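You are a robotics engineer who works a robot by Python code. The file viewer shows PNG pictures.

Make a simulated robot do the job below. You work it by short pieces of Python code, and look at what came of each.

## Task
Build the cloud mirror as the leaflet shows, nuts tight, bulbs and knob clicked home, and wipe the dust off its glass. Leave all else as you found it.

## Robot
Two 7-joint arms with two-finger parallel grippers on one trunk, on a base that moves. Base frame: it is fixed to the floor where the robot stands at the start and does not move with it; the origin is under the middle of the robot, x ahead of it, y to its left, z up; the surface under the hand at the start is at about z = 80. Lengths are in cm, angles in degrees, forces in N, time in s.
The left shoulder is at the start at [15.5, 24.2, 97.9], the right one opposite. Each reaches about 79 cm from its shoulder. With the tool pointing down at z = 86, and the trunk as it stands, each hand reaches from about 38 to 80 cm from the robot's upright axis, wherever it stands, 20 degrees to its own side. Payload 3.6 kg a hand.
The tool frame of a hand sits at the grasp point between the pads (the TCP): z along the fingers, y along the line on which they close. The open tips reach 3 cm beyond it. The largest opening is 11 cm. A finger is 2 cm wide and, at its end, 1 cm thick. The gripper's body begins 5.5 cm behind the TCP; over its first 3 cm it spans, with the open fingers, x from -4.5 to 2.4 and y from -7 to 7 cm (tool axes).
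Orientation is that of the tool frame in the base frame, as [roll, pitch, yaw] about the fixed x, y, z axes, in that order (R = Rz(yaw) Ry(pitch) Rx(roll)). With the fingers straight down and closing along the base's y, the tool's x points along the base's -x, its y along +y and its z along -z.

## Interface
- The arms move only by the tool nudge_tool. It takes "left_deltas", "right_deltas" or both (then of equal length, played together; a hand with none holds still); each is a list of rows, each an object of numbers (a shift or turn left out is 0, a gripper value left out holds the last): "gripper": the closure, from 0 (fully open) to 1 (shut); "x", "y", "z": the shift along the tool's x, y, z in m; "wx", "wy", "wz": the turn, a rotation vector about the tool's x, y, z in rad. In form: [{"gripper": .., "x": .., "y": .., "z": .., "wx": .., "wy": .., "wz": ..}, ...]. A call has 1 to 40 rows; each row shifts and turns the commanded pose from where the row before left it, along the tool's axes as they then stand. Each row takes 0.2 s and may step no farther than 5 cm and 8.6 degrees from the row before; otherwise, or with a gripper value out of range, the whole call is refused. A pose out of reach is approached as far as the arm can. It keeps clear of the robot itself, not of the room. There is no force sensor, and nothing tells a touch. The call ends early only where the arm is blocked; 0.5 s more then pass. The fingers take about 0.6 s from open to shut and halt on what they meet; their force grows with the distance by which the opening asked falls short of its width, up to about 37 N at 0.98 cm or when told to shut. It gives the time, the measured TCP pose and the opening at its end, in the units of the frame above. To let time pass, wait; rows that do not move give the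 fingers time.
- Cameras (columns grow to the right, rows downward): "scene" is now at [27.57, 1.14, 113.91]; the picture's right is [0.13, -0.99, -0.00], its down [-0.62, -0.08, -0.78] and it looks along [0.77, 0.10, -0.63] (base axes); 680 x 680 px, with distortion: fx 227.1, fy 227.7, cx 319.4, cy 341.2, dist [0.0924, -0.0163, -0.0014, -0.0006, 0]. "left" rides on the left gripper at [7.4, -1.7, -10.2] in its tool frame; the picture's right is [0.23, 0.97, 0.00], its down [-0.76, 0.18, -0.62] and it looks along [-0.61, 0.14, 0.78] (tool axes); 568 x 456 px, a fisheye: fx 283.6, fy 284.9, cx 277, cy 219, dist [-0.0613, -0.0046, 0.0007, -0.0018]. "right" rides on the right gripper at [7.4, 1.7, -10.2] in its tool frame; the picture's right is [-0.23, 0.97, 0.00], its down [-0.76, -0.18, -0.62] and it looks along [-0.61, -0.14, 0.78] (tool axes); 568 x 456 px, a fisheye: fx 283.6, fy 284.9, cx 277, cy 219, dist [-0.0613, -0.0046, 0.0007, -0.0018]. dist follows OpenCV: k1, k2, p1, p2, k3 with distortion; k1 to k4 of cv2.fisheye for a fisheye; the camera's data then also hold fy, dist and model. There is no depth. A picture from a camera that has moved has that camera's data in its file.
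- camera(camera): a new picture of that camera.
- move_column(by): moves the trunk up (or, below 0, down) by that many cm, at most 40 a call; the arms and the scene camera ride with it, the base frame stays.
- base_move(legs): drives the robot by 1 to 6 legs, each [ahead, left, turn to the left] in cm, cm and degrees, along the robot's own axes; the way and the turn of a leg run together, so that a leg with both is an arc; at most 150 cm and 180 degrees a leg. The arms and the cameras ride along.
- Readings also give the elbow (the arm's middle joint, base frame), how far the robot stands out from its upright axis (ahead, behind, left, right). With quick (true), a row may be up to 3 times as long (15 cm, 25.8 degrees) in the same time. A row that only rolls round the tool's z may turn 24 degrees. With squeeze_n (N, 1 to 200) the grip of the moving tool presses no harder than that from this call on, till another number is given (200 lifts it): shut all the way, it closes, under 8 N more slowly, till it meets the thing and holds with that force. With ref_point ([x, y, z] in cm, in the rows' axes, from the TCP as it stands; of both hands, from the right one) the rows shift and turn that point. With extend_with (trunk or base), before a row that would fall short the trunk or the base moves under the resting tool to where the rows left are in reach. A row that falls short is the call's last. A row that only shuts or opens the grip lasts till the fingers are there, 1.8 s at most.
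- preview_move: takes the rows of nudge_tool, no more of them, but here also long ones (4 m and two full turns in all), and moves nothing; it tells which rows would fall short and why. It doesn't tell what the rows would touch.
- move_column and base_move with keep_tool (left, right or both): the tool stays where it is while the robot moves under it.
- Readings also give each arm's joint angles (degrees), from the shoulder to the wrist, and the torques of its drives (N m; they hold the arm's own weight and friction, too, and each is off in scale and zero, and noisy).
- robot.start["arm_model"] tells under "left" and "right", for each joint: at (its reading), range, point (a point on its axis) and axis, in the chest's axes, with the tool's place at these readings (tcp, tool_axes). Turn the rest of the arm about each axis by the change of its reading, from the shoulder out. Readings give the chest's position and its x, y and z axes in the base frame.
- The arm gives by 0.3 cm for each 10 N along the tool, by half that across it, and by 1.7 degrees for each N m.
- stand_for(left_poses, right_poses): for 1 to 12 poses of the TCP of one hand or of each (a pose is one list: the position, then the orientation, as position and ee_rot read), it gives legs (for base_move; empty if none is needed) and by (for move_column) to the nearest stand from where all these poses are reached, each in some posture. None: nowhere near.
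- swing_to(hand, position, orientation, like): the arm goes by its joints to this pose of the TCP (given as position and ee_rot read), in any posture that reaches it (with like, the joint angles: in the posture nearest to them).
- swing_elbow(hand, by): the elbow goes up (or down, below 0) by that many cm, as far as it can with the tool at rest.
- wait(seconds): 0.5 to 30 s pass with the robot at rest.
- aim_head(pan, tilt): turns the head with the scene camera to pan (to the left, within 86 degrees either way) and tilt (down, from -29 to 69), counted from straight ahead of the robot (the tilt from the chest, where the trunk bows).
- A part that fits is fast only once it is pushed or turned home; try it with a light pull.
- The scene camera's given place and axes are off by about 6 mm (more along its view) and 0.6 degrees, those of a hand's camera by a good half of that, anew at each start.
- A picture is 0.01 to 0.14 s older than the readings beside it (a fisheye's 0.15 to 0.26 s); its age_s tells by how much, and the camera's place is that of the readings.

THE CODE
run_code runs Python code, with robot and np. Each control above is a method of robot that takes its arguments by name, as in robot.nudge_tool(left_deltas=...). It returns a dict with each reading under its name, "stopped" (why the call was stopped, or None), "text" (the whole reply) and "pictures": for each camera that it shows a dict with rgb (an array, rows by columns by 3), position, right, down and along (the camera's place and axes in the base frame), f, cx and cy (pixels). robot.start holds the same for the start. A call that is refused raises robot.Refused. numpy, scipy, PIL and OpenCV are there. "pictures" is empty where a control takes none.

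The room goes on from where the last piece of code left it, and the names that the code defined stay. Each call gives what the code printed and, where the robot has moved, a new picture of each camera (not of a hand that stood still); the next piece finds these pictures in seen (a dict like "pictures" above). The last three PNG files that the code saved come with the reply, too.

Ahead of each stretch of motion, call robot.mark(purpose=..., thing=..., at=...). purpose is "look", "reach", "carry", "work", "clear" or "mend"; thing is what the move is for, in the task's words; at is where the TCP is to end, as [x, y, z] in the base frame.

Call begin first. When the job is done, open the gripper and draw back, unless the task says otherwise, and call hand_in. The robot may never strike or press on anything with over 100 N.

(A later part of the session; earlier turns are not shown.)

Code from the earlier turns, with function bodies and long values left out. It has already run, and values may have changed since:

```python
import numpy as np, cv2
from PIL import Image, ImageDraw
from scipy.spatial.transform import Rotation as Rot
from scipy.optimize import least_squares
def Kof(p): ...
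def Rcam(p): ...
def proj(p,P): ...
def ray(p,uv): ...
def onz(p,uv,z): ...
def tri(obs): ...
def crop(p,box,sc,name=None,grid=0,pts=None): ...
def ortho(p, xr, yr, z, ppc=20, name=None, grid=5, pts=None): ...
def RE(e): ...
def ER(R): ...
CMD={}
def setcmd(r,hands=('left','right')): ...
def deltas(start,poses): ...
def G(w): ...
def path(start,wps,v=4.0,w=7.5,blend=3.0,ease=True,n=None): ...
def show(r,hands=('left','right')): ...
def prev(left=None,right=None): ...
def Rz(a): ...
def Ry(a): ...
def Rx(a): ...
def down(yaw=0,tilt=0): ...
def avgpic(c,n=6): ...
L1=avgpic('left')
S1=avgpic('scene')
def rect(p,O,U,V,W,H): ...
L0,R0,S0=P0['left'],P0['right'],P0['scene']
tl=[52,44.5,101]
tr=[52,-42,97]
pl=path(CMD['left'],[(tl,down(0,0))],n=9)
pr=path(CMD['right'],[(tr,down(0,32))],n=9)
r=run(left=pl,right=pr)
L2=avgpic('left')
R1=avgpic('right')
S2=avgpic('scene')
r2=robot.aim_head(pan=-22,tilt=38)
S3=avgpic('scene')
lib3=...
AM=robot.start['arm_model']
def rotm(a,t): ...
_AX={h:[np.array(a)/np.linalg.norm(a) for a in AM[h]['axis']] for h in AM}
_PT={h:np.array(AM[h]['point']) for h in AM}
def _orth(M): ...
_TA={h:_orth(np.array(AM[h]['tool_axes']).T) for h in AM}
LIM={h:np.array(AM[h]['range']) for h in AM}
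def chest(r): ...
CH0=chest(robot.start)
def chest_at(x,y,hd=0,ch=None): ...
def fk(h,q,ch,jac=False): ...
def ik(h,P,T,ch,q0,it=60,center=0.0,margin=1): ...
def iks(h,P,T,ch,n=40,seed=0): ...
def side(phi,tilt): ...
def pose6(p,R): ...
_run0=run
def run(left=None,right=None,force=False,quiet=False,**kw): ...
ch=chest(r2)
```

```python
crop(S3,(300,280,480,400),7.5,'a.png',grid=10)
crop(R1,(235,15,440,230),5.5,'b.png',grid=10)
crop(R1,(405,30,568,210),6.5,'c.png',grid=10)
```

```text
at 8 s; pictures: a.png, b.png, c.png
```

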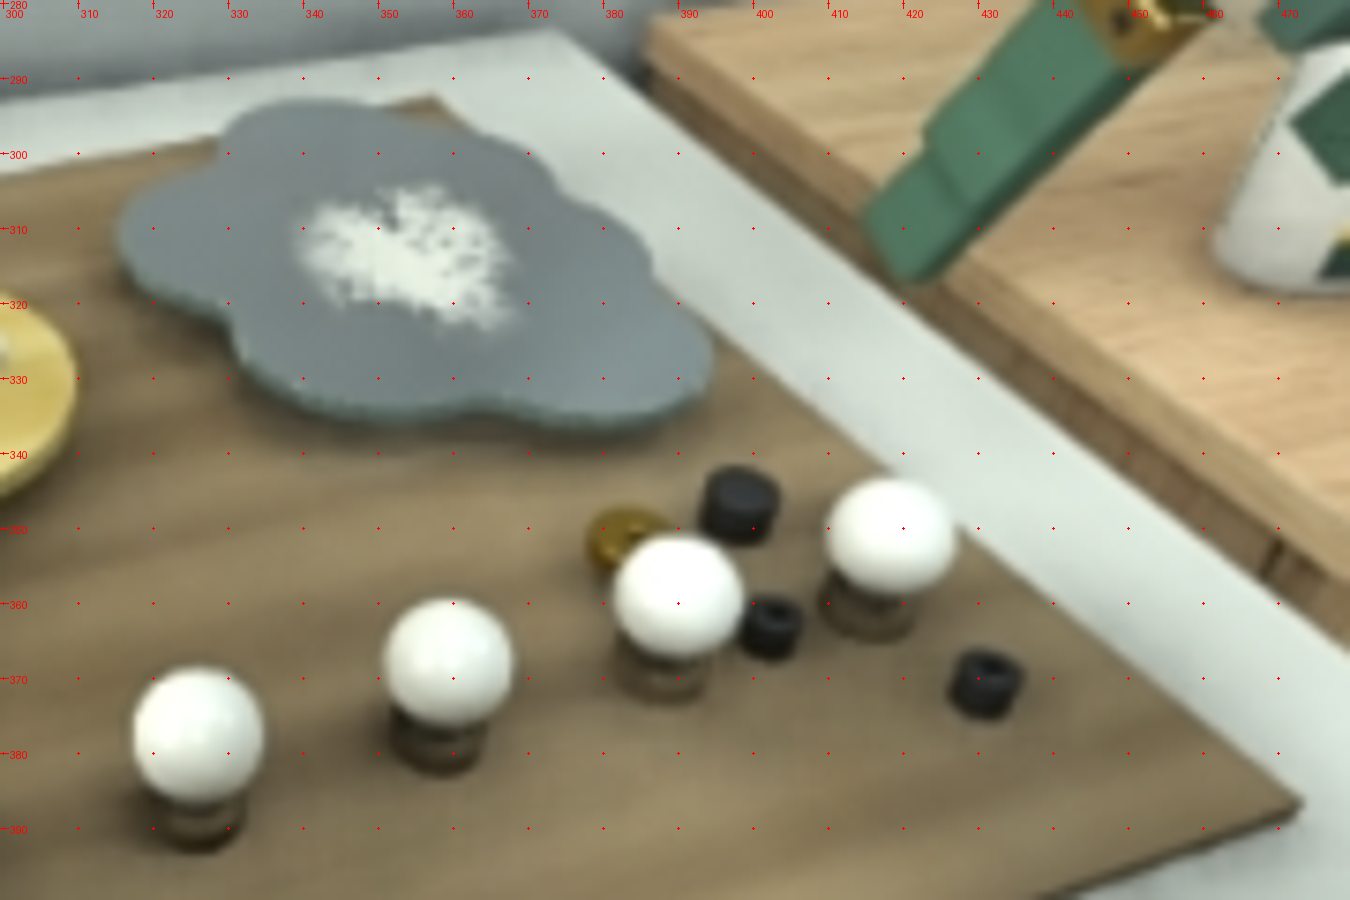

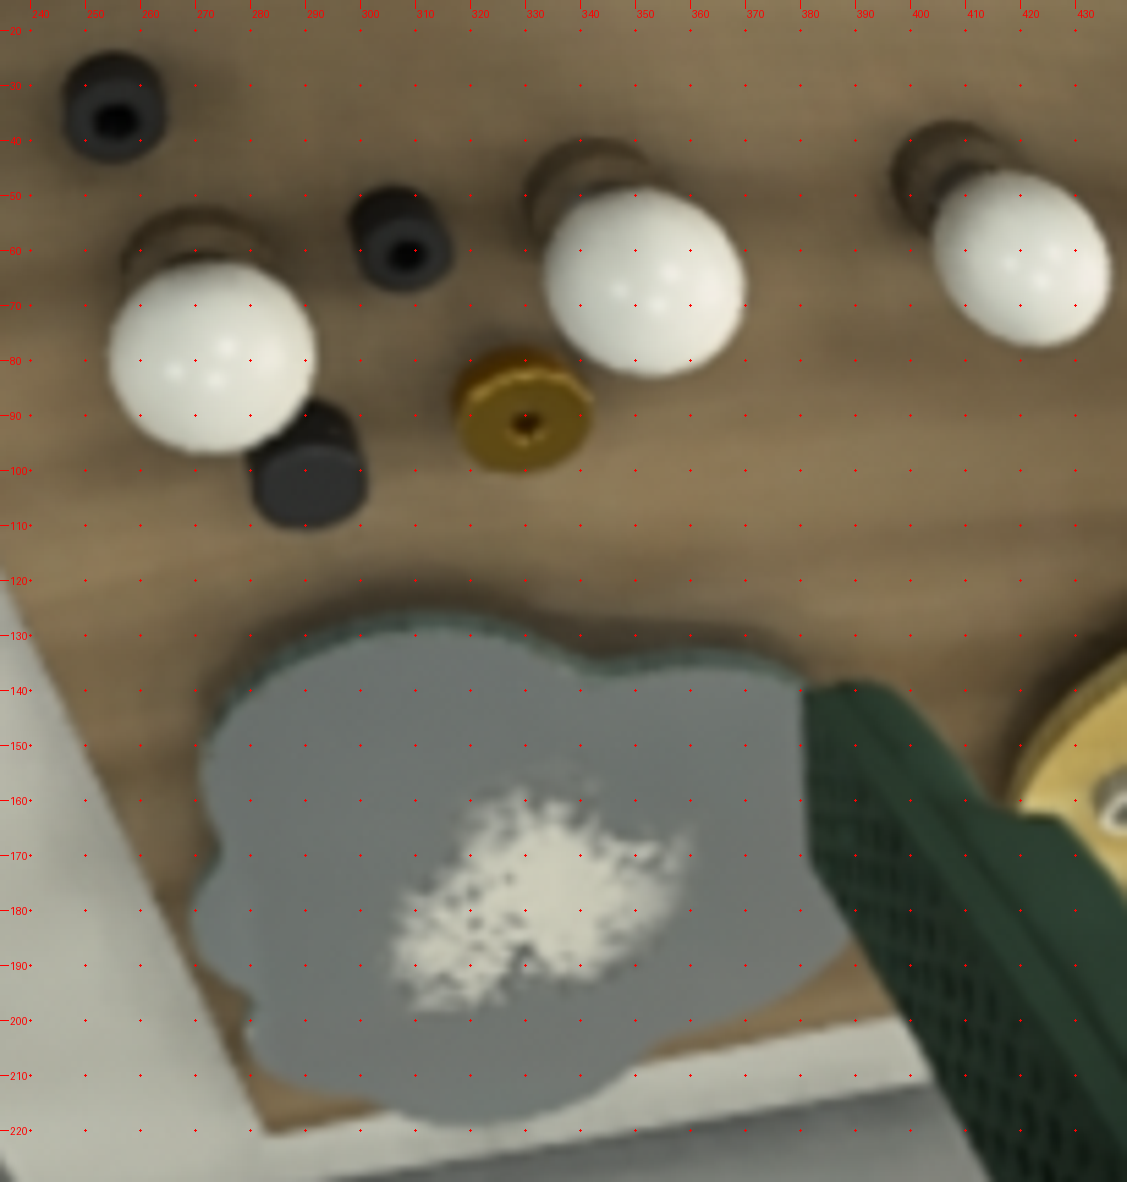

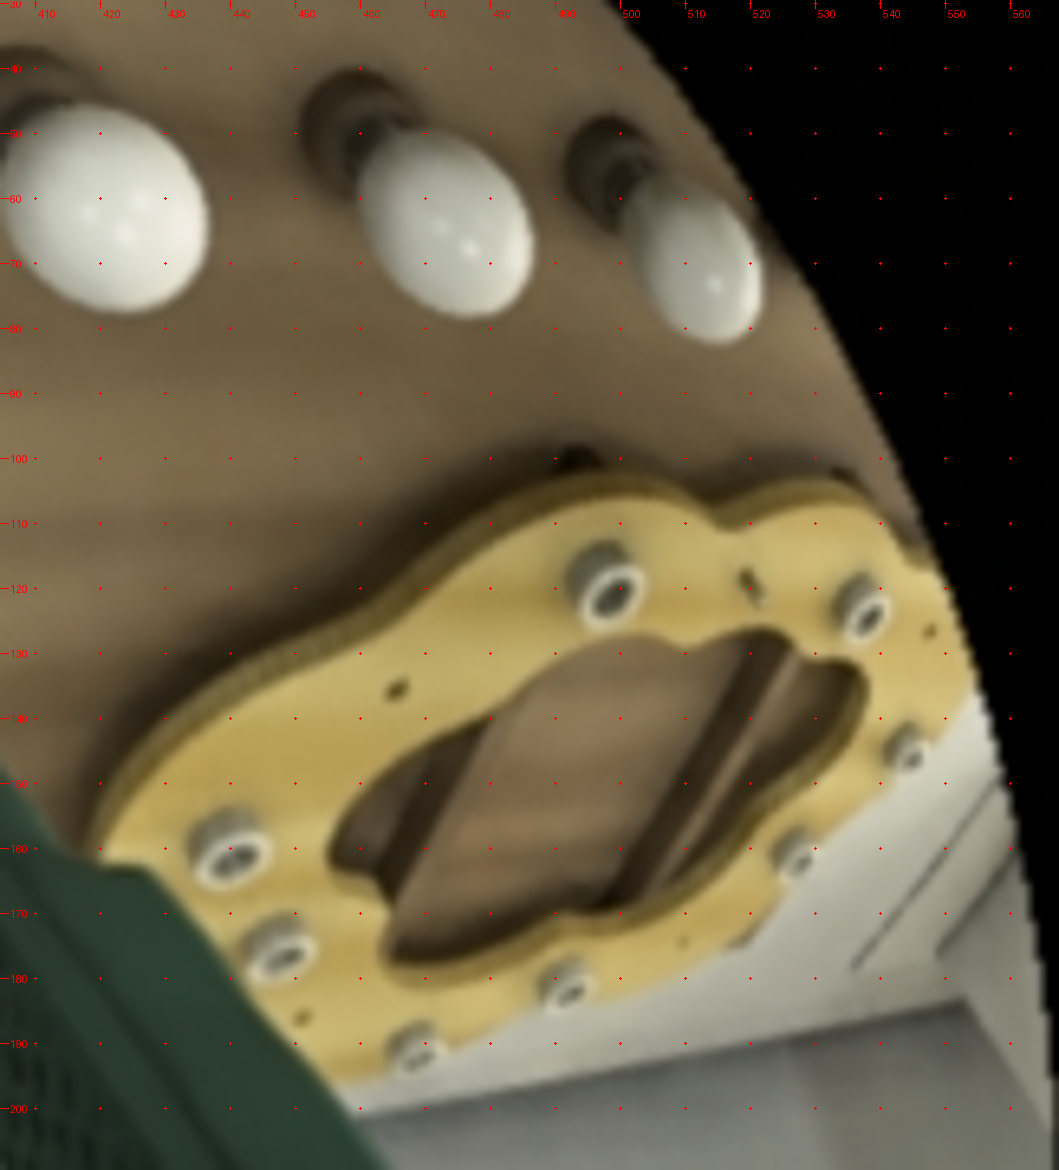

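```python
lib4 = r'''
from scipy.ndimage import map_coordinates, gaussian_filter
V={}; OBS={}; DC={c:np.zeros(6) for c in ('scene','left','right')}; DV={}; LM={}; PRI={}
def addview(n,p,c,grp=None): q=dict(p); q['cam']=c; q['name']=n; q['grp']=grp; V[n]=q; return q
def apply(p,d):
    R=Rcam(p); q=dict(p); q['position']=np.array(p['position'])+R@d[:3]; R2=R@Rot.from_rotvec(np.radians(d[3:])).as_matrix()
    q['right'],q['down'],q['along']=R2.T; return q
def C(n,c=None):
    if isinstance(n,str): p=V[n]; return apply(p,DC[p['cam']]+DV.get(n,0))
    return apply(n,DC[c or n['cam']])
def ob(name,**kw):
    OBS.setdefault(name,{}).update({k:np.array(v,float) for k,v in kw.items()})
def samp(img,uv): return map_coordinates(img,[uv[...,1],uv[...,0]],order=3,mode='nearest')
def fit_sphere(p,X,r,it=3,span=.3):
    img=p['rgb'][...,2].astype(float); o=np.array(p['position']); d=np.array(X)-o; a=np.arcsin(r/np.linalg.norm(d)); d/=np.linalg.norm(d)
    for k in range(it):
        e1=np.cross(d,[.3,.5,.8]); e1/=np.linalg.norm(e1); e2=np.cross(d,e1); E=[]
        sp=span*(1.6 if k==0 else 1)
        for t in np.linspace(0,2*np.pi,72,endpoint=False):
            aa=a*np.linspace(1-sp,1+sp,61); D=np.cos(aa)[:,None]*d+np.sin(aa)[:,None]*(np.cos(t)*e1+np.sin(t)*e2)
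            uv=proj(p,o+D*30); v=samp(img,uv); g=-np.gradient(v); i=g.argmax()
            if 2<i<58 and v[:i].max()-v[i:].min()>25: E.append(D[i])
        E=np.array(E); keep=np.ones(len(E),bool)
        for j in range(6):
            n=np.linalg.lstsq(E[keep],np.ones(keep.sum()),rcond=None)[0]; d=n/np.linalg.norm(n); a=np.arccos(min(1,1/np.linalg.norm(n)))
            res=(np.arccos(E@d)-a)*p['f']; keep=np.abs(res)<max(.35,np.percentile(np.abs(res),75))
    return proj(p,o+d*30)[0],a,keep.sum(),res[keep].std()
def blob(p,uv,rad=3,sign=-1,ch=None):
    img=p['rgb'].astype(float); img=img.mean(2) if ch is None else img[...,ch]; uv=np.array(uv,float)
    g=np.linspace(-rad,rad,25); X,Y=np.meshgrid(g,g); m=X**2+Y**2<=rad*rad
    for k in range(8):
        v=sign*samp(img,np.stack([uv[0]+X,uv[1]+Y],-1)); t=(v[m].max()+np.median(v[m]))/2; w=np.maximum(v-t,0)*m
        uv=uv+np.array([(w*X).sum(),(w*Y).sum()])/w.sum()
    return uv
def BA(verbose=True,sv=(0.04,0.10),only=None):
    names=[k for k,o in OBS.items() if len(o)>=2 or (k in PRI and len(o)>=1)]; vs=sorted({v for k in names for v in OBS[k]}); cs=['scene','left','right']
    for k in names:
        if k not in LM: LM[k]=tri([(C(v),uv) for v,uv in OBS[k].items()])[0] if len(OBS[k])>1 else onz(C(list(OBS[k])[0]),list(OBS[k].values())[0],PRI[k][0])[0]
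    x0=np.concatenate([DC[c] for c in cs]+[DV.get(v,np.zeros(6)) for v in vs]+[LM[k] for k in names]); nv=len(vs)
    idx={v:[i for i,k in enumerate(names) if v in OBS[k]] for v in vs}; UV={v:np.array([OBS[names[i]][v] for i in idx[v]]) for v in vs}
    sc={'scene':np.array([.35,.35,.5,.4,.4,.4]),'left':np.array([.2,.2,.25,.25,.25,.25]),'right':np.array([.2,.2,.25,.25,.25,.25])}
    SV={v:np.array([V[v].get('sv',sv)[0]]*3+[V[v].get('sv',sv)[1]]*3) for v in vs}
    grp={}
    for i,k in enumerate(names):
        for g in ZG:
            if k.startswith(g): grp.setdefault(g,[]).append(i)
    def f(x,ret=False):
        X=x[18+6*nv:].reshape(-1,3); out=[]; E={}
        for j,v in enumerate(vs):
            c=cs.index(V[v]['cam']); dv=x[18+6*j:24+6*j]; e=proj(apply(V[v],x[6*c:6*c+6]+dv),X[idx[v]])-UV[v]; E[v]=e
            e=e.ravel()/0.35; out+=[e/(1+(e/3)**2)**.25,dv/SV[v]]
        out+=[x[6*i:6*i+6]/sc[c] for i,c in enumerate(cs)]
        for g,ii in grp.items(): out.append((X[ii,2]-X[ii,2].mean())/0.03)
        for i,k in enumerate(names):
            if k in PRI: out.append([(X[i,2]-PRI[k][0])/PRI[k][1]])
        return E if ret else np.concatenate(out)
    s=least_squares(f,x0,method='lm' if len(f(x0))>=len(x0) else 'trf',max_nfev=12*len(x0)); x=s.x
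    for i,c in enumerate(cs): DC[c]=x[6*i:6*i+6]
    for j,v in enumerate(vs): DV[v]=x[18+6*j:24+6*j]
    for i,k in enumerate(names): LM[k]=x[18+6*nv+3*i:21+6*nv+3*i]
    sd=np.sqrt(np.diag(np.linalg.inv(s.jac.T@s.jac))); E=f(x,True)
    if verbose:
        for i,c in enumerate(cs): print(c,DC[c],'+-',sd[6*i:6*i+6])
        for v in vs: print(v,len(idx[v]),'rms %.2f'%np.sqrt((E[v]**2).mean()),DV[v],[(names[i],tuple(e.round(1))) for i,e in zip(idx[v],E[v]) if np.abs(e).max()>1.0])
        for i,k in enumerate(names):
            if only is None or any(k.startswith(o) for o in only): print(k,LM[k],'+-',sd[18+6*nv+3*i:21+6*nv+3*i],len(OBS[k]))
ZG=[]
'''
open('lib4.py','w').write(lib4); exec(lib4)
for n,c in (('S0','scene'),('S1','scene'),('S2','scene'),('S3','scene'),('L0','left'),('L1','left'),('L2','left'),('R0','right'),('R1','right')): addview(n,globals()[n],c)
bulbs0={i:np.array([52.3,12.5-6.8*i,84.0]) for i in range(8)}
vis={'S0':[0,1,2,3,4,6,7],'S1':[0,1,2,3,4],'S2':[0,1,2,3,4],'S3':range(8),'L0':[0,2,3,4],'L2':[0],'R0':[0,3,4,5,6],'R1':[3,4,5,6,7]}
for v,ii in vis.items():
    for i in ii:
        try:
            uv,a,n,sd=fit_sphere(V[v],bulbs0[i],1.6); ob('bulb%d'%i,**{v:uv}); print(v,i,uv,'r=%.2f'%(np.sin(a)*np.linalg.norm(bulbs0[i]-V[v]['position'])),n,'%.2f'%sd)
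        except Exception as e: print(v,i,'fail',e)
crop(S3,(60,295,330,555),4.5,'a.png',grid=10)
crop(S2,(120,280,320,400),7,'b.png',grid=10)
crop(L2,(0,0,200,230),5.5,'c.png',grid=10)
```

```text
S0 0 [271.57 381.54] r=1.54 72 0.11
S0 1 [310.87 385.64] r=1.55 72 0.09
S0 2 [351.61 390.08] r=1.55 71 0.10
S0 3 [394.21 394.92] r=1.54 72 0.12
S0 4 [439.68 400.38] r=1.54 72 0.11
S0 6 [542.11 413.05] r=1.55 72 0.09
S0 7 [599.67 420.15] r=1.54 71 0.08
S1 0 [353.68 384.93] r=1.55 70 0.12
S1 1 [393.28 401.93] r=1.55 72 0.09
S1 2 [440.81 422.45] r=1.55 71 0.10
S1 3 [499.39 447.78] r=1.55 67 0.08
S1 4 [573.1  479.71] r=1.55 72 0.08
S2 0 [353.62 384.69] r=1.56 72 0.09
S2 1 [393.37 401.73] r=1.55 72 0.09
S2 2 [441.08 422.27] r=1.55 72 0.12
S2 3 [499.99 447.78] r=1.55 72 0.09
S2 4 [574.08 479.83] r=1.55 72 0.07
S3 0 [141.39 433.46] r=1.56 69 0.10
S3 1 [198.76 415.77] r=1.55 72 0.08
S3 2 [247.2  401.06] r=1.54 72 0.09
S3 3 [288.92 388.55] r=1.55 72 0.10
S3 4 [325.92 377.53] r=1.54 69 0.09
S3 5 [359.27 367.81] r=1.54 72 0.10
S3 6 [389.87 358.95] r=1.54 71 0.13
S3 7 [418.16 351.  ] r=1.51 70 0.10
L0 0 [190.81 186.55] r=1.56 56 0.18
L0 2 [ 84.96 169.63] r=1.55 66 0.12
L0 3 [ 48.72 164.37] r=1.55 67 0.12
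L0 4 [ 21.71 160.85] r=1.55 67 0.14
L2 0 [38.47 69.44] r=1.56 67 0.16
R0 0 [480.84 177.72] r=1.57 61 0.17
R0 3 [351.22 201.65] r=1.57 69 0.15
R0 4 [297.23 211.62] r=1.57 64 0.15
R0 5 [244.42 221.67] r=1.56 69 0.15
R0 6 [196.76 230.75] r=1.56 72 0.17
R1 3 [511.11  69.19] r=1.60 49 0.13
R1 4 [473.24  63.73] r=1.59 66 0.13
R1 5 [420.48  61.44] r=1.59 70 0.11
R1 6 [351.74  65.8 ] r=1.57 69 0.15
R1 7 [282.11  73.31] r=1.83 24 2.14
at 8 s; pictures: a.png, b.png, c.png
```

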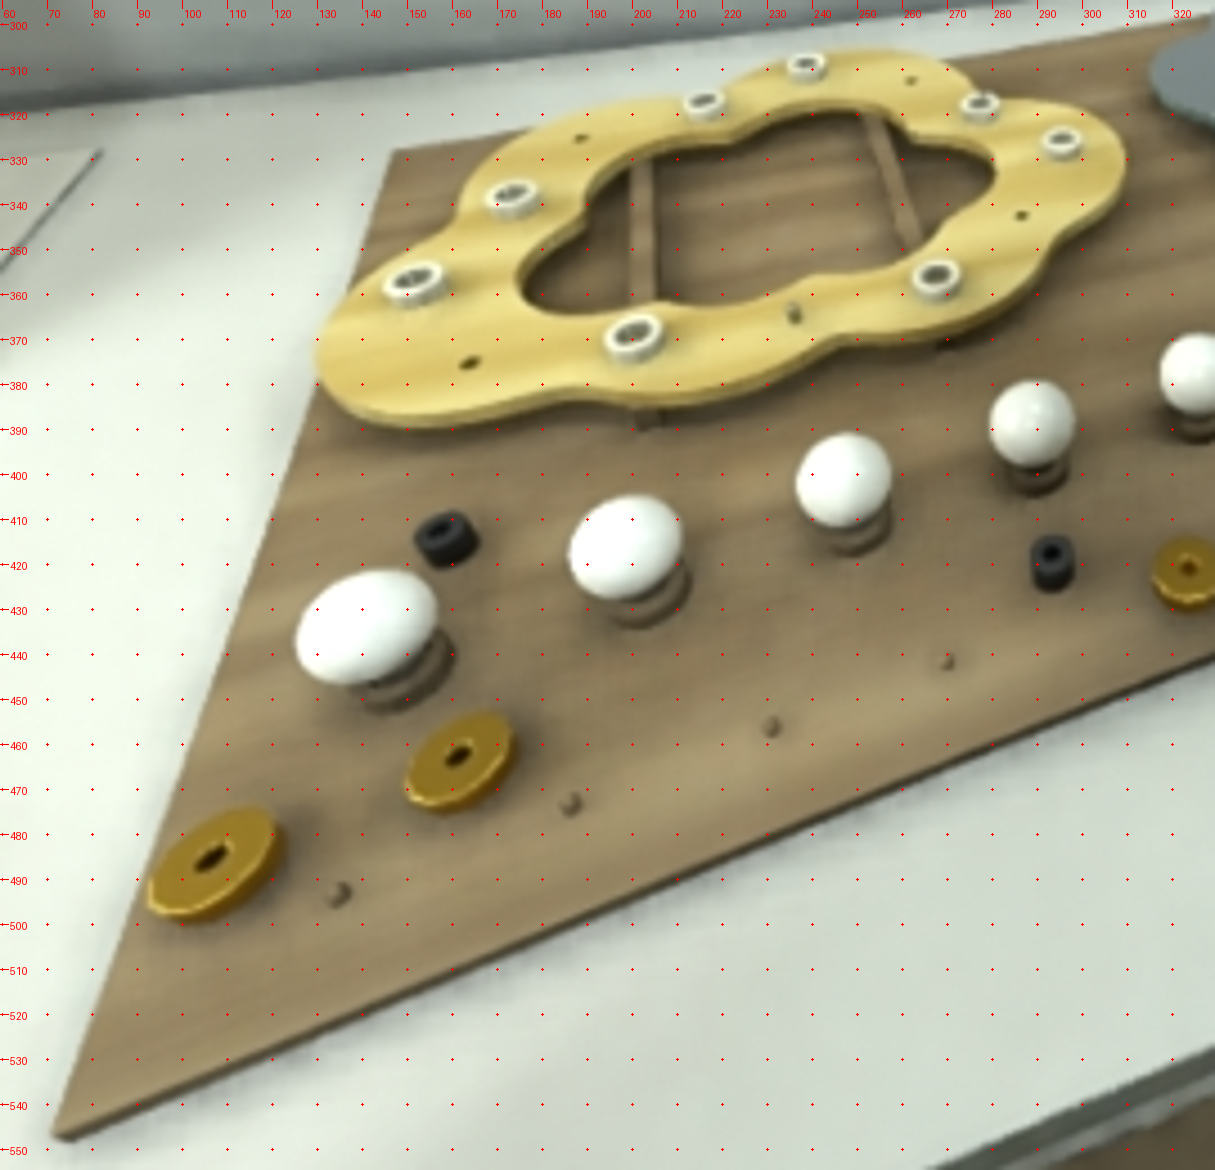

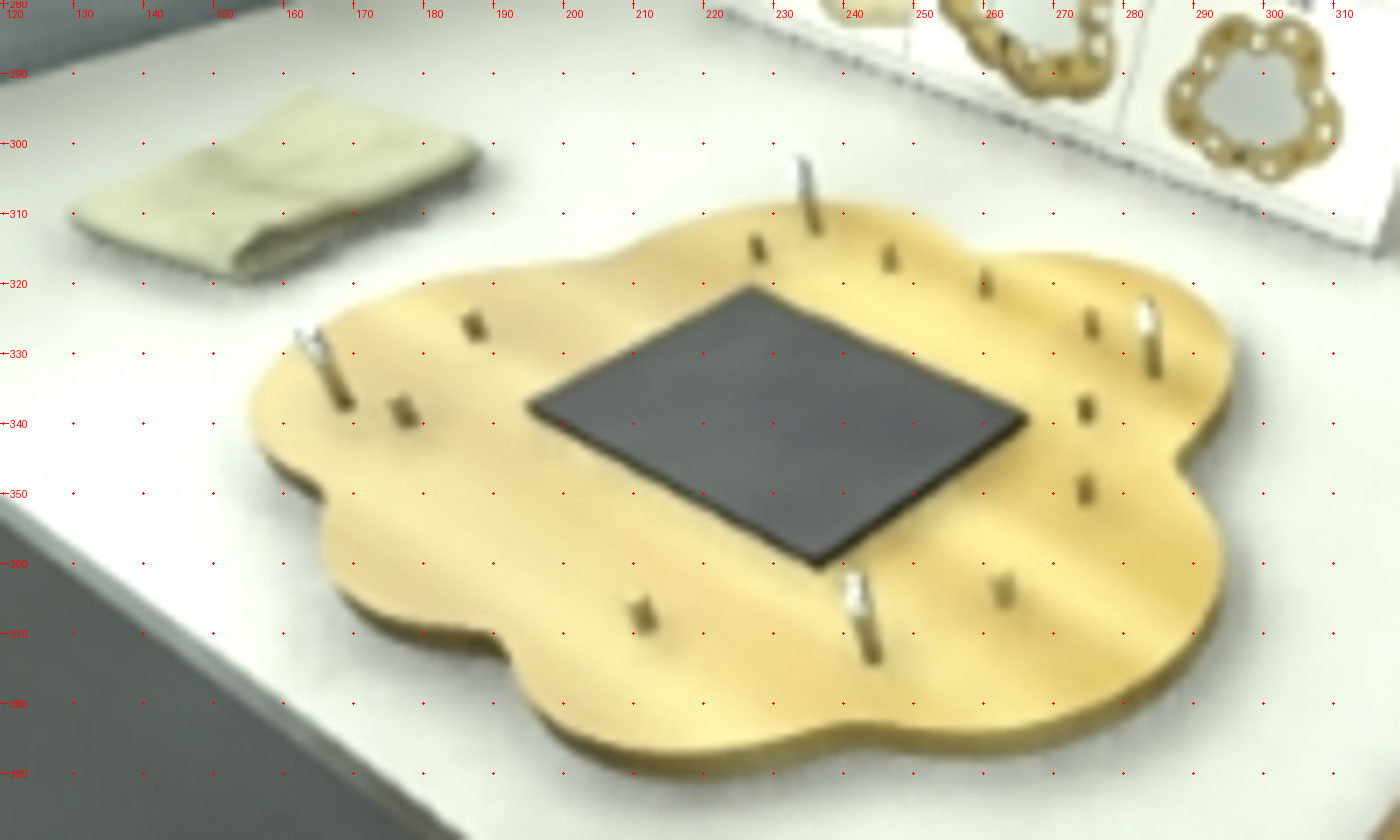

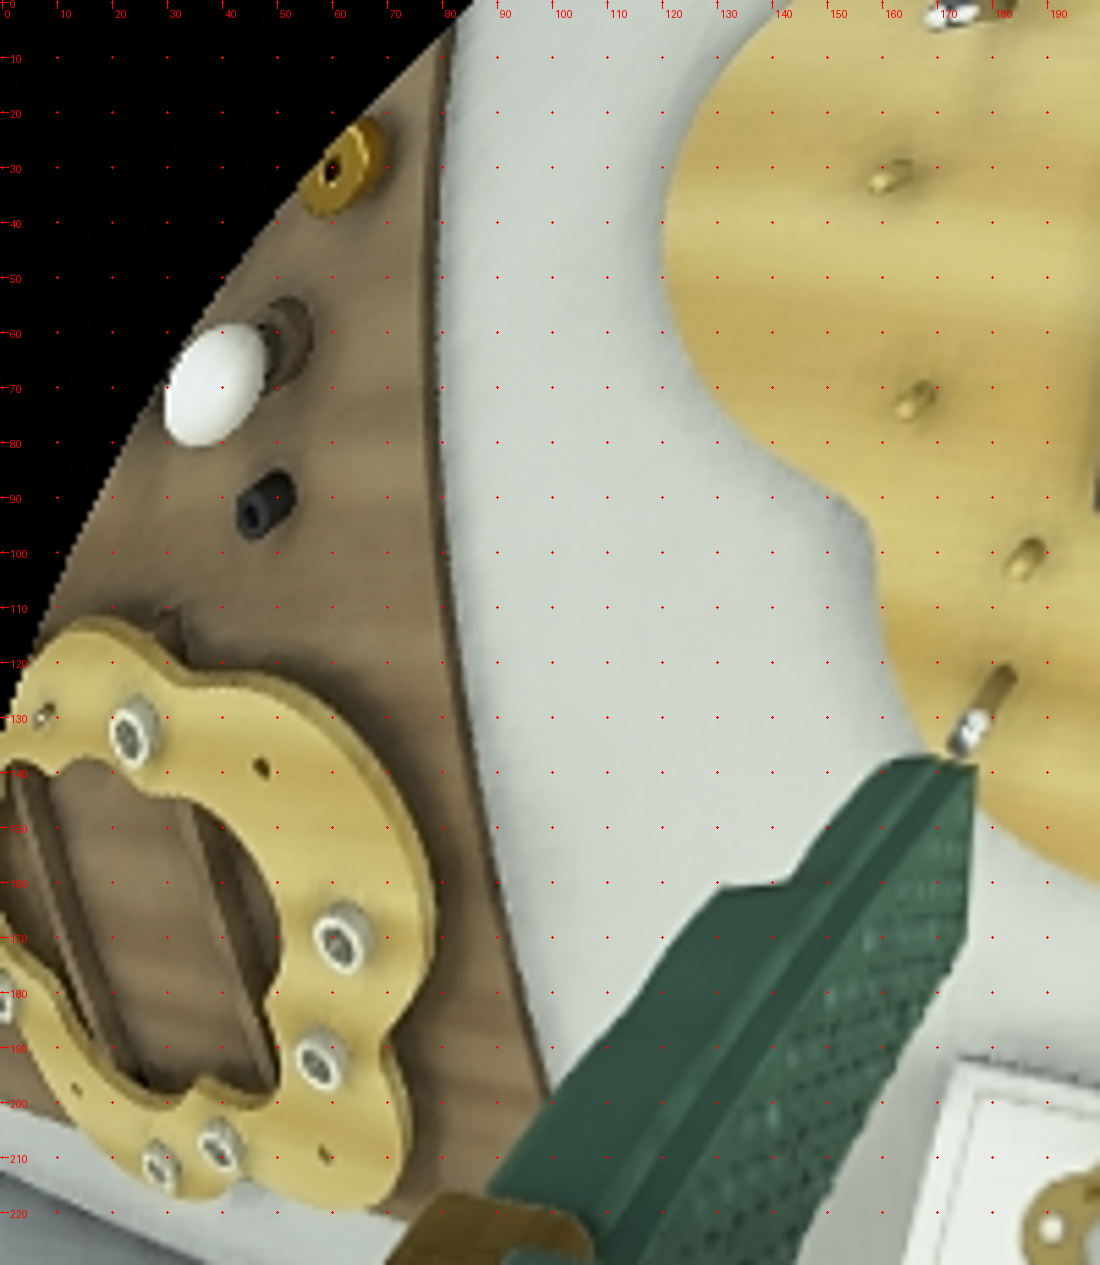

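```python
ob('bulb7',R1=fit_sphere(V['R1'],[52.3,-35.8,84],1.6)[0]); print(OBS['bulb7'])
def obb(name,rad=3,sign=-1,**kw):
    for v,uv in kw.items():
        u=blob(V[v],uv,rad,sign)
        if np.linalg.norm(u-uv)>1.5: print('moved',name,v,uv,u); u=uv
        ob(name,**{v:u})
obb('holeNL',S3=(164,375.2),L2=(47,139),S1=(380.3,351.7),R1=(547.7,126.6),S0=(293,342.5))
obb('holeNR',S3=(286.5,342.4),L0=(57,233.5),S1=(518,392.5),R1=(465.6,135.7),S0=(401,347.8))
obb('holeFL',S3=(188.7,325.2),L2=(58.4,209.6),S1=(413.8,320.7),R1=(509.7,174.6),S0=(317.8,306.5))
obb('holeFR',S3=(262,312.4),L2=(13.5,197.4),S1=(497.4,341.5),R1=(451,186.2),S0=(382.3,310.7))
SK={'NL':dict(S3=(200.2,368.7),L2=(22.8,134),S1=(408.7,363.2),R1=(538,124.6)),
'L':dict(S3=(151.5,356.7),L2=(61,171),S1=(378.6,333),R1=(544.8,145.8)),
'LT':dict(S3=(173.2,337.6),L2=(57,193.3),S1=(398.7,325.8),R1=(527.5,162)),
'TL':dict(S3=(216,316.8),L2=(39.3,208.5),S1=(442,324),R1=(492,182)),
'TR':dict(S3=(238.5,308.5),L2=(28,212.3),S1=(470,325.6),R1=(468.7,192)),
'RT':dict(S3=(277.2,317.4),S1=(518,357),R1=(448,176.6)),
'R':dict(S3=(295.6,325.5),S1=(544.5,380.6),R1=(440.3,161.5),L0=(49.5,251)),
'NR':dict(S3=(267.5,355.7),S1=(484,392.7),R1=(498.7,121),L0=(69.5,222.5))}
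for k,v in SK.items(): ob('sock'+k,**v)
ob('nut0',S3=(106.3,485.3),L0=(228.3,143.7),L2=(59.7,30.2))
ob('nut1',S3=(161.3,462.6),S1=(355,414.8))
ob('nut2',S3=(323.6,420.9),L0=(35.3,110.7),R0=blob(R0,(313,152)))
ob('nut3',S0=(533,398.6),R1=(330,91.6),R0=(199,245.4))
ob('spc0',S3=(157,412.4),L0=(187.3,210.5),L2=(45.4,93.7))
ob('spc1',S3=(293,417.4),L0=(55,127),R0=blob(R0,(349.5,162.5)))
ob('spc2',S3=(402.8,361),R1=(308,61),S0=(563,423.7))
ob('spc3',S3=(431.5,368.2),R1=(255.4,36.2),S0=(618.5,453.3))
ob('knob',S3=(398.5,344.8),R1=(290.6,102.7),S0=(560.3,399.5))
ob('trayNL',S3=(71,546),L0=(261,100),S1=(301,423.5),S0=(221.5,440.5))
ob('trayNR',S3=(473.4,386.6),R0=(109,184.3))
ob('trayFR',S3=(357.7,292.2),R1=(283,221))
ob('tableFR',S3=(373.7,283.5),R1=(242,236.7))
ob('tableLeaf',S1=(316.5,315.5),L1=(165,11),L2=(174.3,192.6),R0=(516,238))
ob('padNR',S1=(236.5,360),L0=(410,187.3),L2=(215,17.3))
ob('padNL',S1=(195.3,337.3),L0=(475.5,213.5),L2=(350.3,53))
ob('padFL',S1=(227,320.7),L0=(444.5,256.7),L2=(320.5,122.5))
ob('padFR',S1=(266.5,339.3),L2=(198.5,92.3))
ob('sbNR',S1=(244.8,373.8),L0=(387.3,163.5))
ob('sbNL',S1=(169.3,337.8),L0=(500,205),L2=(402.5,48.7))
ob('sbFR',S1=(284.5,333.8),L0=(351.8,259.5),L2=(182.3,122.3))
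ob('sbFL',S1=(236.3,312.8),L2=(321,154.3))
ob('stNR',S1=(241.8,362.7),L0=(397.4,178.8),L2=(169.7,2.8))
ob('stNL',S1=(164,327.3),L0=(509.3,217.5),L2=(414.3,56.6))
ob('stFR',S1=(283.4,323),L2=(173.8,135.3),L0=(355,271.5))
ob('stFL',S1=(234.2,303),L2=(323.8,169))
ob('gnotchT',S3=(330,321),S1=(621,407.5),L0=(24.5,234))
ob('gnotchTL',S3=(364.3,332.6),R1=(343,137.6))
ob('gnotchTR',S3=(328,301.7),R1=(352,206),S1=(632,376))
ob('gnotchB',S3=(374.5,305.5),R1=(280.3,197))
ob('gnotchBL',S3=(386.6,316),R1=(274.5,168))
ZG[:]=['bulb','hole','sock','nut','spc','tray','pad','sb','st','gnotch','table']
BA()
```

```text
{'S0': array([599.67, 420.15]), 'S3': array([418.16, 351.  ]), 'R1': array([273.15,  79.37])}
scene [ 0.01  0.09 -0.67  0.37  0.13 -0.62] +- [0.08 0.1  0.08 0.1  0.1  0.09]
left [-0.01  0.02  0.01 -0.29  0.07  0.08] +- [0.1  0.11 0.1  0.13 0.11 0.1 ]
right [-0.17 -0.08 -0.03 -0.27  0.21  0.14] +- [0.11 0.11 0.1  0.12 0.11 0.1 ]
L0 22 rms 0.80 [ 0.01  0.02 -0.03 -0.07 -0.01 -0.02] [('sockNR', (np.float64(0.4), np.float64(1.0))), ('stFR', (np.float64(0.4), np.float64(3.6))), ('gnotchT', (np.float64(-0.1), np.float64(3.3)))]
L1 1 rms 0.06 [ 0.    0.    0.01 -0.03  0.02  0.  ] []
L2 23 rms 0.16 [-0.02 -0.02  0.02  0.05  0.01  0.03] []
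R0 10 rms 0.18 [-0.01  0.02 -0.   -0.11 -0.1   0.01] []
R1 27 rms 0.23 [-0.   -0.03  0.    0.07  0.14  0.01] [('gnotchTR', (np.float64(0.2), np.float64(-1.3)))]
S0 16 rms 0.30 [ 0.   -0.01 -0.02  0.01 -0.01  0.01] [('trayNL', (np.float64(-1.5), np.float64(-0.2)))]
S1 34 rms 0.32 [-0.01 -0.01  0.   -0.02  0.01 -0.02] [('trayNL', (np.float64(-1.7), np.float64(-0.9)))]
S2 5 rms 0.05 [ 0.   -0.    0.01  0.01 -0.02 -0.01] []
S3 37 rms 0.38 [ 0.    0.01  0.    0.02  0.02 -0.03] [('tableFR', (np.float64(1.1), np.float64(-0.1))), ('gnotchTR', (np.float64(0.2), np.float64(-1.1))), ('gnotchBL', (np.float64(0.4), np.float64(2.2)))]
bulb0 [52.73 12.57 83.71] +- [0.11 0.09 0.12] 7
bulb1 [52.73  5.59 83.72] +- [0.11 0.09 0.12] 4
bulb2 [52.77 -1.4  83.71] +- [0.11 0.09 0.12] 5
bulb3 [52.79 -8.38 83.72] +- [0.1  0.09 0.12] 7
bulb4 [ 52.81 -15.38  83.72] +- [0.1  0.1  0.12] 7
bulb6 [ 52.86 -29.32  83.72] +- [0.11 0.12 0.12] 4
bulb7 [ 52.88 -36.29  83.72] +- [0.12 0.13 0.12] 3
bulb5 [ 52.83 -22.35  83.72] +- [0.11 0.11 0.12] 3
holeNL [64.85 11.56 83.  ] +- [0.13 0.1  0.13] 5
holeNR [ 66.43 -11.58  83.01] +- [0.13 0.11 0.13] 5
holeFL [81.1   8.29 83.01] +- [0.18 0.12 0.13] 5
holeFR [81.3  -8.94 83.01] +- [0.18 0.13 0.13] 5
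sockNL [63.48  5.56 83.72] +- [0.13 0.1  0.12] 4
sockL [70.28 13.89 83.72] +- [0.15 0.11 0.12] 4
sockLT [75.7  10.76 83.72] +- [0.16 0.12 0.12] 4
sockTL [81.65  2.15 83.71] +- [0.18 0.12 0.13] 4
sockTR [84.08 -3.46 83.72] +- [0.18 0.13 0.13] 4
sockRT [ 76.24 -11.86  83.71] +- [0.17 0.12 0.12] 3
sockR [ 71.11 -15.15  83.71] +- [0.14 0.12 0.12] 4
sockNR [62.52 -6.66 83.72] +- [0.12 0.1  0.12] 4
nut0 [47.92 15.72 82.05] +- [0.11 0.09 0.12] 3
nut1 [48.36 10.27 82.04] +- [0.11 0.09 0.13] 2
nut2 [ 45.82 -12.    82.04] +- [0.1  0.09 0.13] 3
nut3 [ 57.01 -31.22  82.05] +- [0.12 0.13 0.13] 3
spc0 [57.4  11.96 82.01] +- [0.12 0.1  0.12] 3
spc1 [48.22 -7.66 82.  ] +- [0.1  0.09 0.13] 3
spc2 [ 52.82 -32.88  82.  ] +- [0.11 0.13 0.12] 3
spc3 [ 49.02 -36.75  82.01] +- [0.11 0.13 0.13] 3
knob [ 57.55 -35.33  82.08] +- [0.13 0.14 0.13] 3
trayNL [43.23 17.91 80.65] +- [0.1  0.1  0.15] 4
trayNR [ 43.46 -41.78  80.66] +- [0.12 0.18 0.16] 2
trayFR [ 87.32 -41.67  80.66] +- [0.31 0.19 0.15] 2
tableFR [ 92.01 -51.39  80.34] +- [0.33 0.23 0.14] 2
tableLeaf [74.13 33.24 80.36] +- [0.17 0.13 0.13] 4
padNR [48.05 36.98 81.89] +- [0.12 0.12 0.12] 3
padNL [48.8  50.78 81.89] +- [0.13 0.14 0.13] 3
padFL [57.7  50.31 81.9 ] +- [0.15 0.14 0.13] 3
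padFR [56.87 36.47 81.89] +- [0.13 0.12 0.13] 2
sbNR [46.21 32.89 81.49] +- [0.12 0.12 0.14] 2
sbNL [46.07 56.03 81.49] +- [0.14 0.16 0.13] 3
sbFR [61.3  34.67 81.49] +- [0.14 0.12 0.13] 3
sbFL [62.08 51.81 81.49] +- [0.16 0.15 0.13] 2
stNR [46.31 32.99 84.49] +- [0.11 0.11 0.12] 3
stNL [46.12 56.16 84.46] +- [0.13 0.15 0.12] 3
stFR [61.3  34.61 84.45] +- [0.14 0.12 0.12] 3
stFL [62.1  51.85 84.46] +- [0.16 0.15 0.12] 2
gnotchT [ 71.58 -24.66  82.51] +- [0.18 0.14 0.14] 3
gnotchTL [ 64.08 -30.22  82.52] +- [0.15 0.13 0.13] 2
gnotchTR [ 82.24 -28.67  82.5 ] +- [0.2  0.15 0.13] 3
gnotchB [ 74.89 -39.94  82.52] +- [0.21 0.17 0.14] 2
gnotchBL [ 67.58 -39.2   82.5 ] +- [0.18 0.16 0.14] 2
at 8 s; pictures: none, as the robot has not moved
```

```python
del OBS['stFR']['L0'], OBS['gnotchT']['L0'], OBS['gnotchBL']
a=ortho(C('R1'),(58,88),(-44,-18),82.5,26,grid=2); b=ortho(C('S3'),(58,88),(-44,-18),82.5,26,grid=2)
def hcat(ims,name):
    W=sum(i.width for i in ims); H=max(i.height for i in ims); o=Image.new('RGB',(W,H)); x=0
    for i in ims: o.paste(i,(x,0)); x+=i.width
    o.save(name)
hcat([a,b],'a.png')
ortho(C('L2'),(39,69),(24,63),81.5,32,'b.png',grid=2)
ortho(C('S2'),(39,69),(24,63),81.5,32,'c.png',grid=2)
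print('bottle base',tri([(C('R1'),(104,186)),(C('R0'),(84,283))]),tri([(C('R1'),(111,101)),(C('R0'),(89,231)),(C('S3'),(484,352))]))
```

```text
bottle base (array([ 59.37, -60.03,  84.76]), [array([0.5, 2.3]), array([-0.1, -1.5])]) (array([ 50.91, -53.73,  79.88]), [array([-0.2, -0.4]), array([-0.8, -0.6]), array([-1.3, -0.6])])
at 8 s; pictures: a.png, b.png, c.png
```

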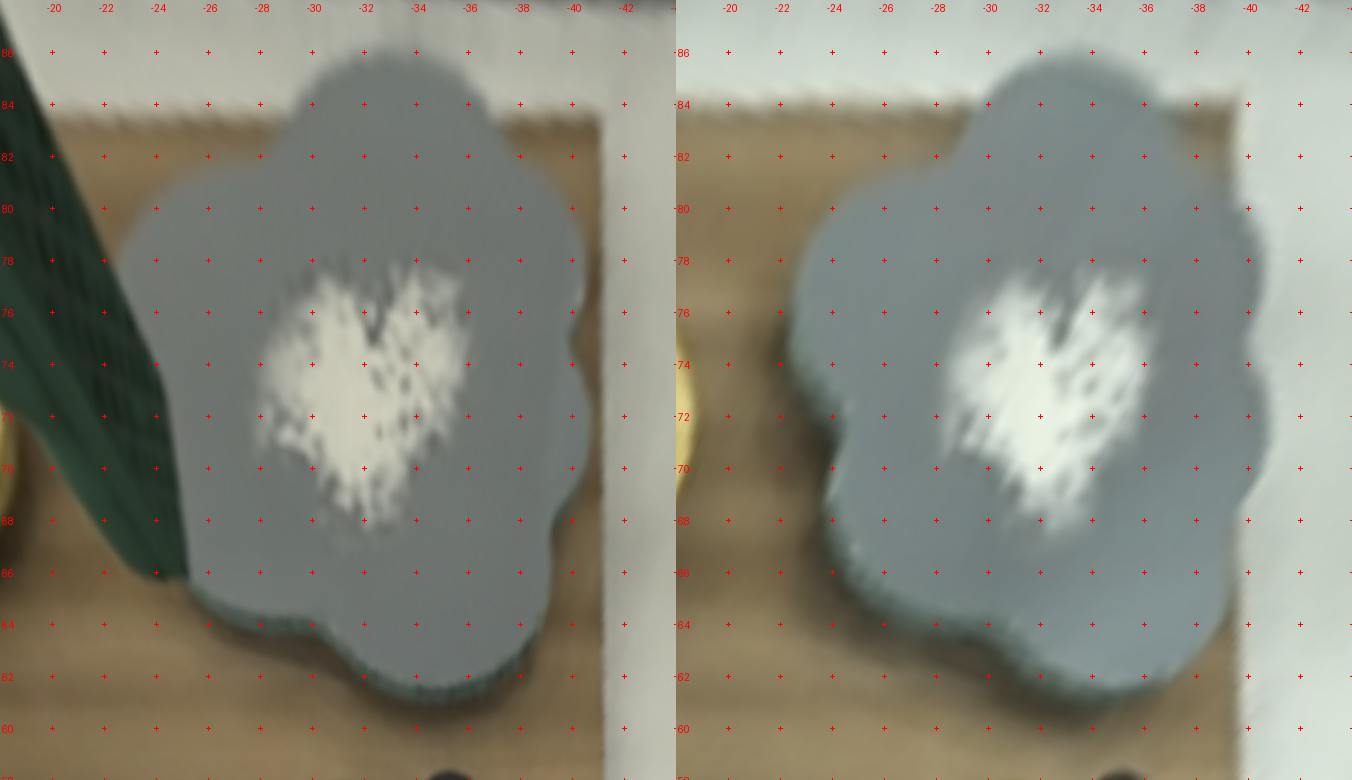

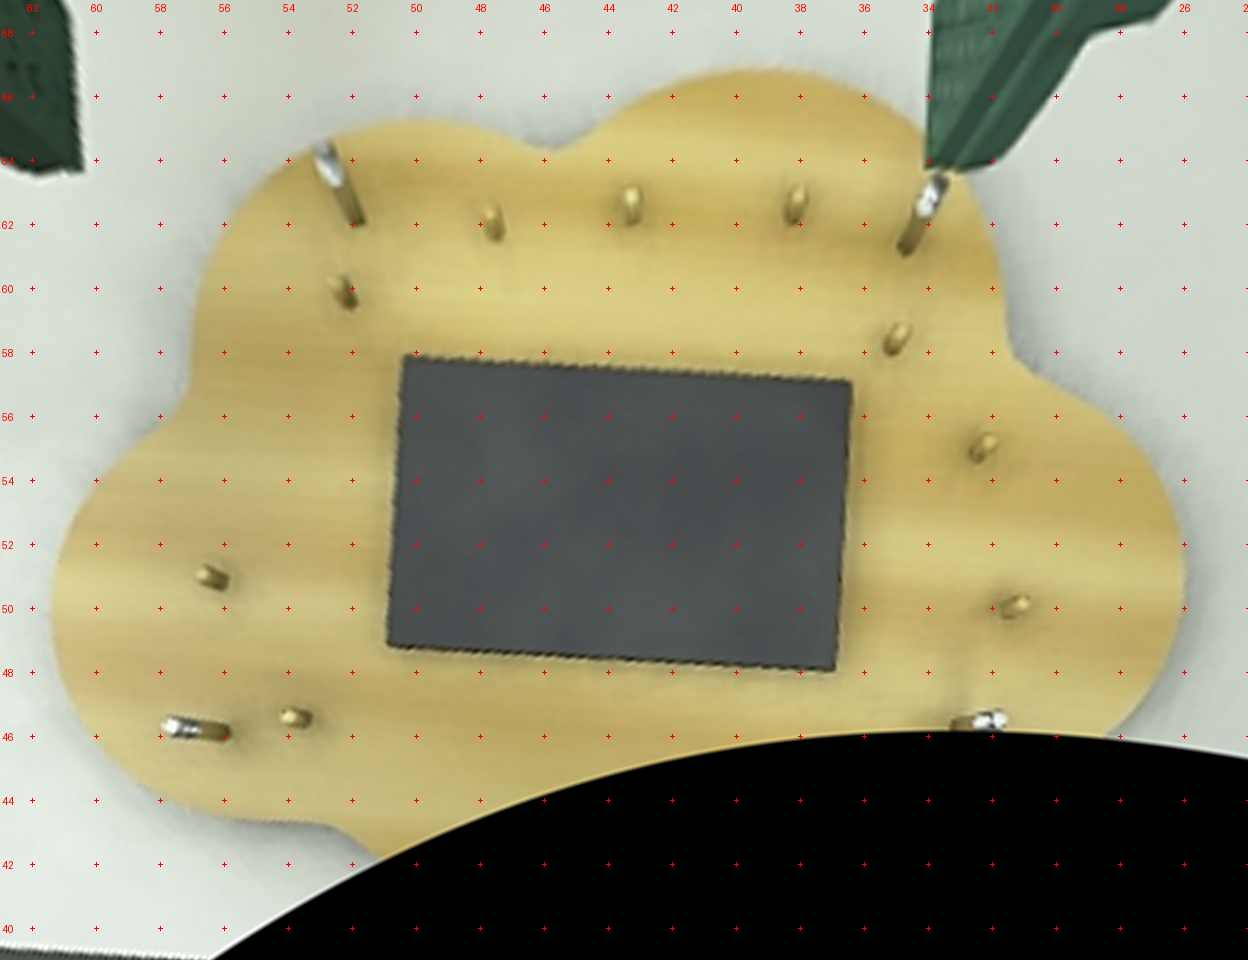

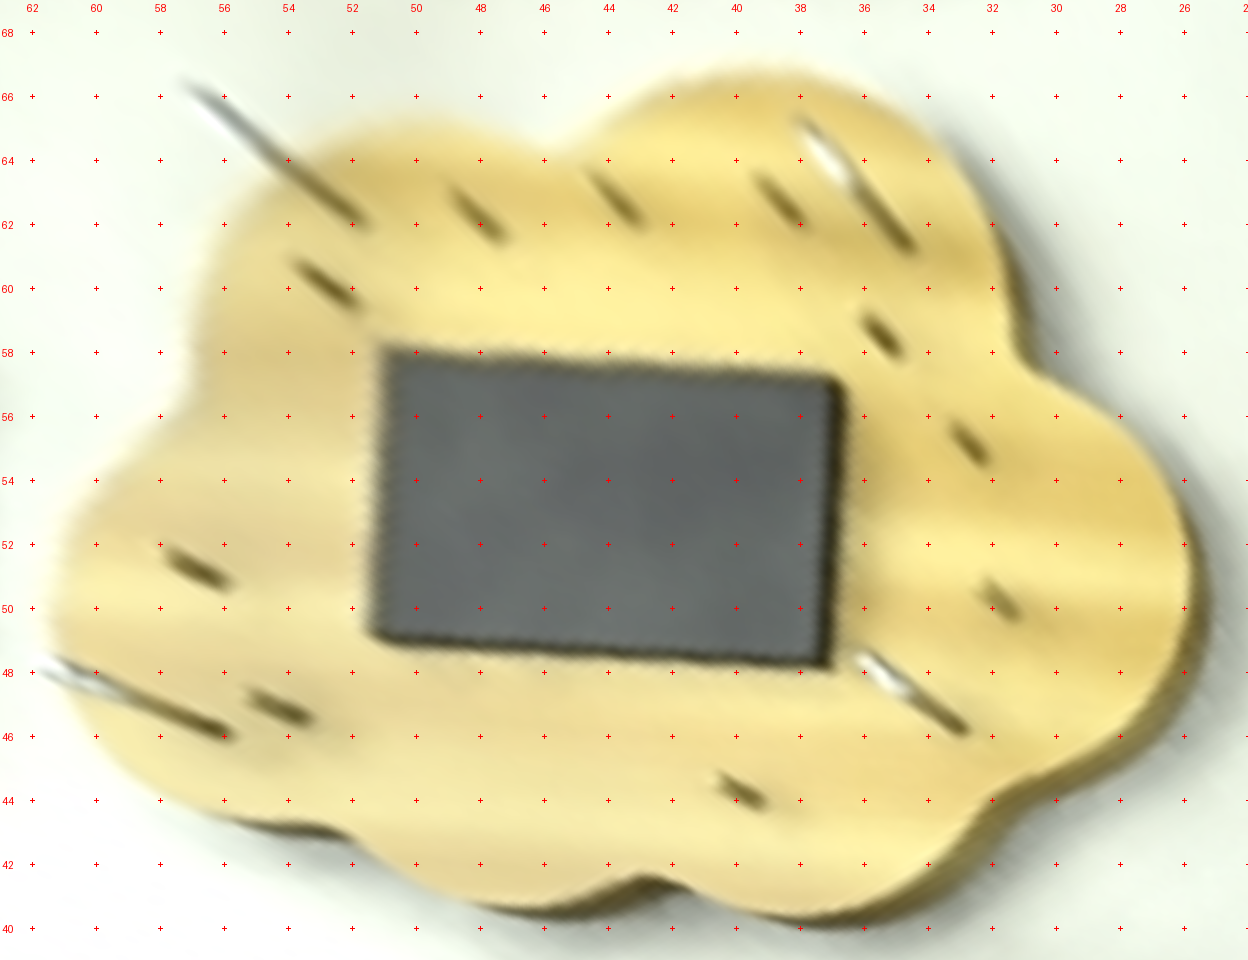

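```python
def circ_edges(p,c,r,z,a0,a1,feat,span=.8,n=30,sign=-1):
    out=[]
    for t in np.radians(np.linspace(a0,a1,n)):
        rr=r+np.linspace(-span,span,81); P=np.stack([c[0]+rr*np.cos(t),c[1]+rr*np.sin(t),np.full(81,z)],1)
        v=samp(feat,proj(p,P)); g=np.gradient(v); g=np.abs(g) if sign==0 else sign*g; i=g.argmax()
        if 3<i<77: out.append(P[i,:2])
    return np.array(out)
def fitc(E,c0,r0):
    s=least_squares(lambda x:np.hypot(E[:,0]-x[0],E[:,1]-x[1])-x[2],[*c0,r0],loss='soft_l1',f_scale=.04); return s.x,np.median(np.abs(s.fun))
GL0={'R':((82,-33),4,-60,60),'TR':((76.5,-27.5),5.1,20,135),'TL':((68.6,-28.5),4.6,65,190),'L':((65.7,-34.8),4.3,125,280),'BL':((71.5,-36.7),4,230,310),'BR':((77.3,-36.4),4.1,250,335)}
GL={}
for k,(c,r_,a0,a1) in GL0.items():
    Es=[]
    for v in ('R1','S3','S0','S2'):
        p=C(v); f=p['rgb'][...,2].astype(float)
        aa=(a0,a1)
        if v=='R1' and k=='TR': aa=(15,65)
        if v=='R1' and k=='TL': aa=(145,190)
        if v in('S0','S2') and k not in('TR','TL'): continue
        if v=='S0' and k=='TL': aa=(65,140)
        if v=='S2' and k=='TL': aa=(65,120)
        E=circ_edges(p,c,r_,82.5,*aa,f,sign=0); Es.append(E)
    E=np.vstack(Es); x,e=fitc(E,c,r_); GL[k]=x; print(k,x,'%.3f'%e,len(E))
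def outline(circs,n=240):
    pts=[]
    cen=np.mean([c[:2] for c in circs],0)
    for t in np.linspace(0,2*np.pi,n,endpoint=False):
        d=np.array([np.cos(t),np.sin(t)]); best=0
        for c in circs:
            m=c[:2]-cen; b=m@d; q=b*b-m@m+c[2]**2
            if q>0: best=max(best,b+np.sqrt(q))
        pts.append(cen+best*d)
    return np.array(pts)
GO=outline(list(GL.values()))
x,y=GO.T; cr=x*np.roll(y,-1)-np.roll(x,-1)*y; A=cr.sum()/2; GC=np.array([((x+np.roll(x,-1))*cr).sum(),((y+np.roll(y,-1))*cr).sum()])/(6*A); print('area',A,'centroid',GC)
hcat([ortho(C(v),(58,88),(-44,-18),82.5,26,grid=0,pts=GO) for v in ('R1','S3')],'a.png')
PEG=np.array([[46.55,53.55],[50.85,56.1],[59.6,52.1],[61.7,47.52],[62.22,43.22],[62.25,38.15],[58.12,35.1],[54.78,32.45],[49.95,31.45],[44.0,39.4]])
def xf(P,x): return (np.array(P)-GC)@Rz(x[2])[:2,:2].T+x[:2]
def gaps(x):
    cs=np.array(list(GL.values())); cc=xf(cs[:,:2],x)
    return np.min(np.linalg.norm(PEG[:,None]-cc[None],axis=2)-cs[:,2],1)
s=least_squares(lambda x:gaps(x)-x[3],[53,43.6,-93,.4]); GX=s.x; print(GX,gaps(GX))
ortho(C('L2'),(39,69),(24,63),81.5,32,'b.png',grid=2,pts=np.vstack([xf(GO,GX),PEG]))
```

```text
R [ 81.69 -33.18   4.27] 0.070 60
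TR [ 75.53 -29.23   6.87] 0.098 115
TL [ 68.67 -28.21   4.43] 0.127 120
L [ 66.26 -34.75   4.7 ] 0.063 58
BL [ 71.68 -36.77   4.17] 0.077 55
BR [ 77.6  -36.19   4.47] 0.047 48
area 331.0538224845069 centroid [ 73.6  -32.09]
[ 52.96  43.6  -93.26   0.17] [ 0.16  0.33  0.1   0.2  -0.14  0.48 -0.02  0.32  0.11  0.21]
at 8 s; pictures: a.png, b.png
```

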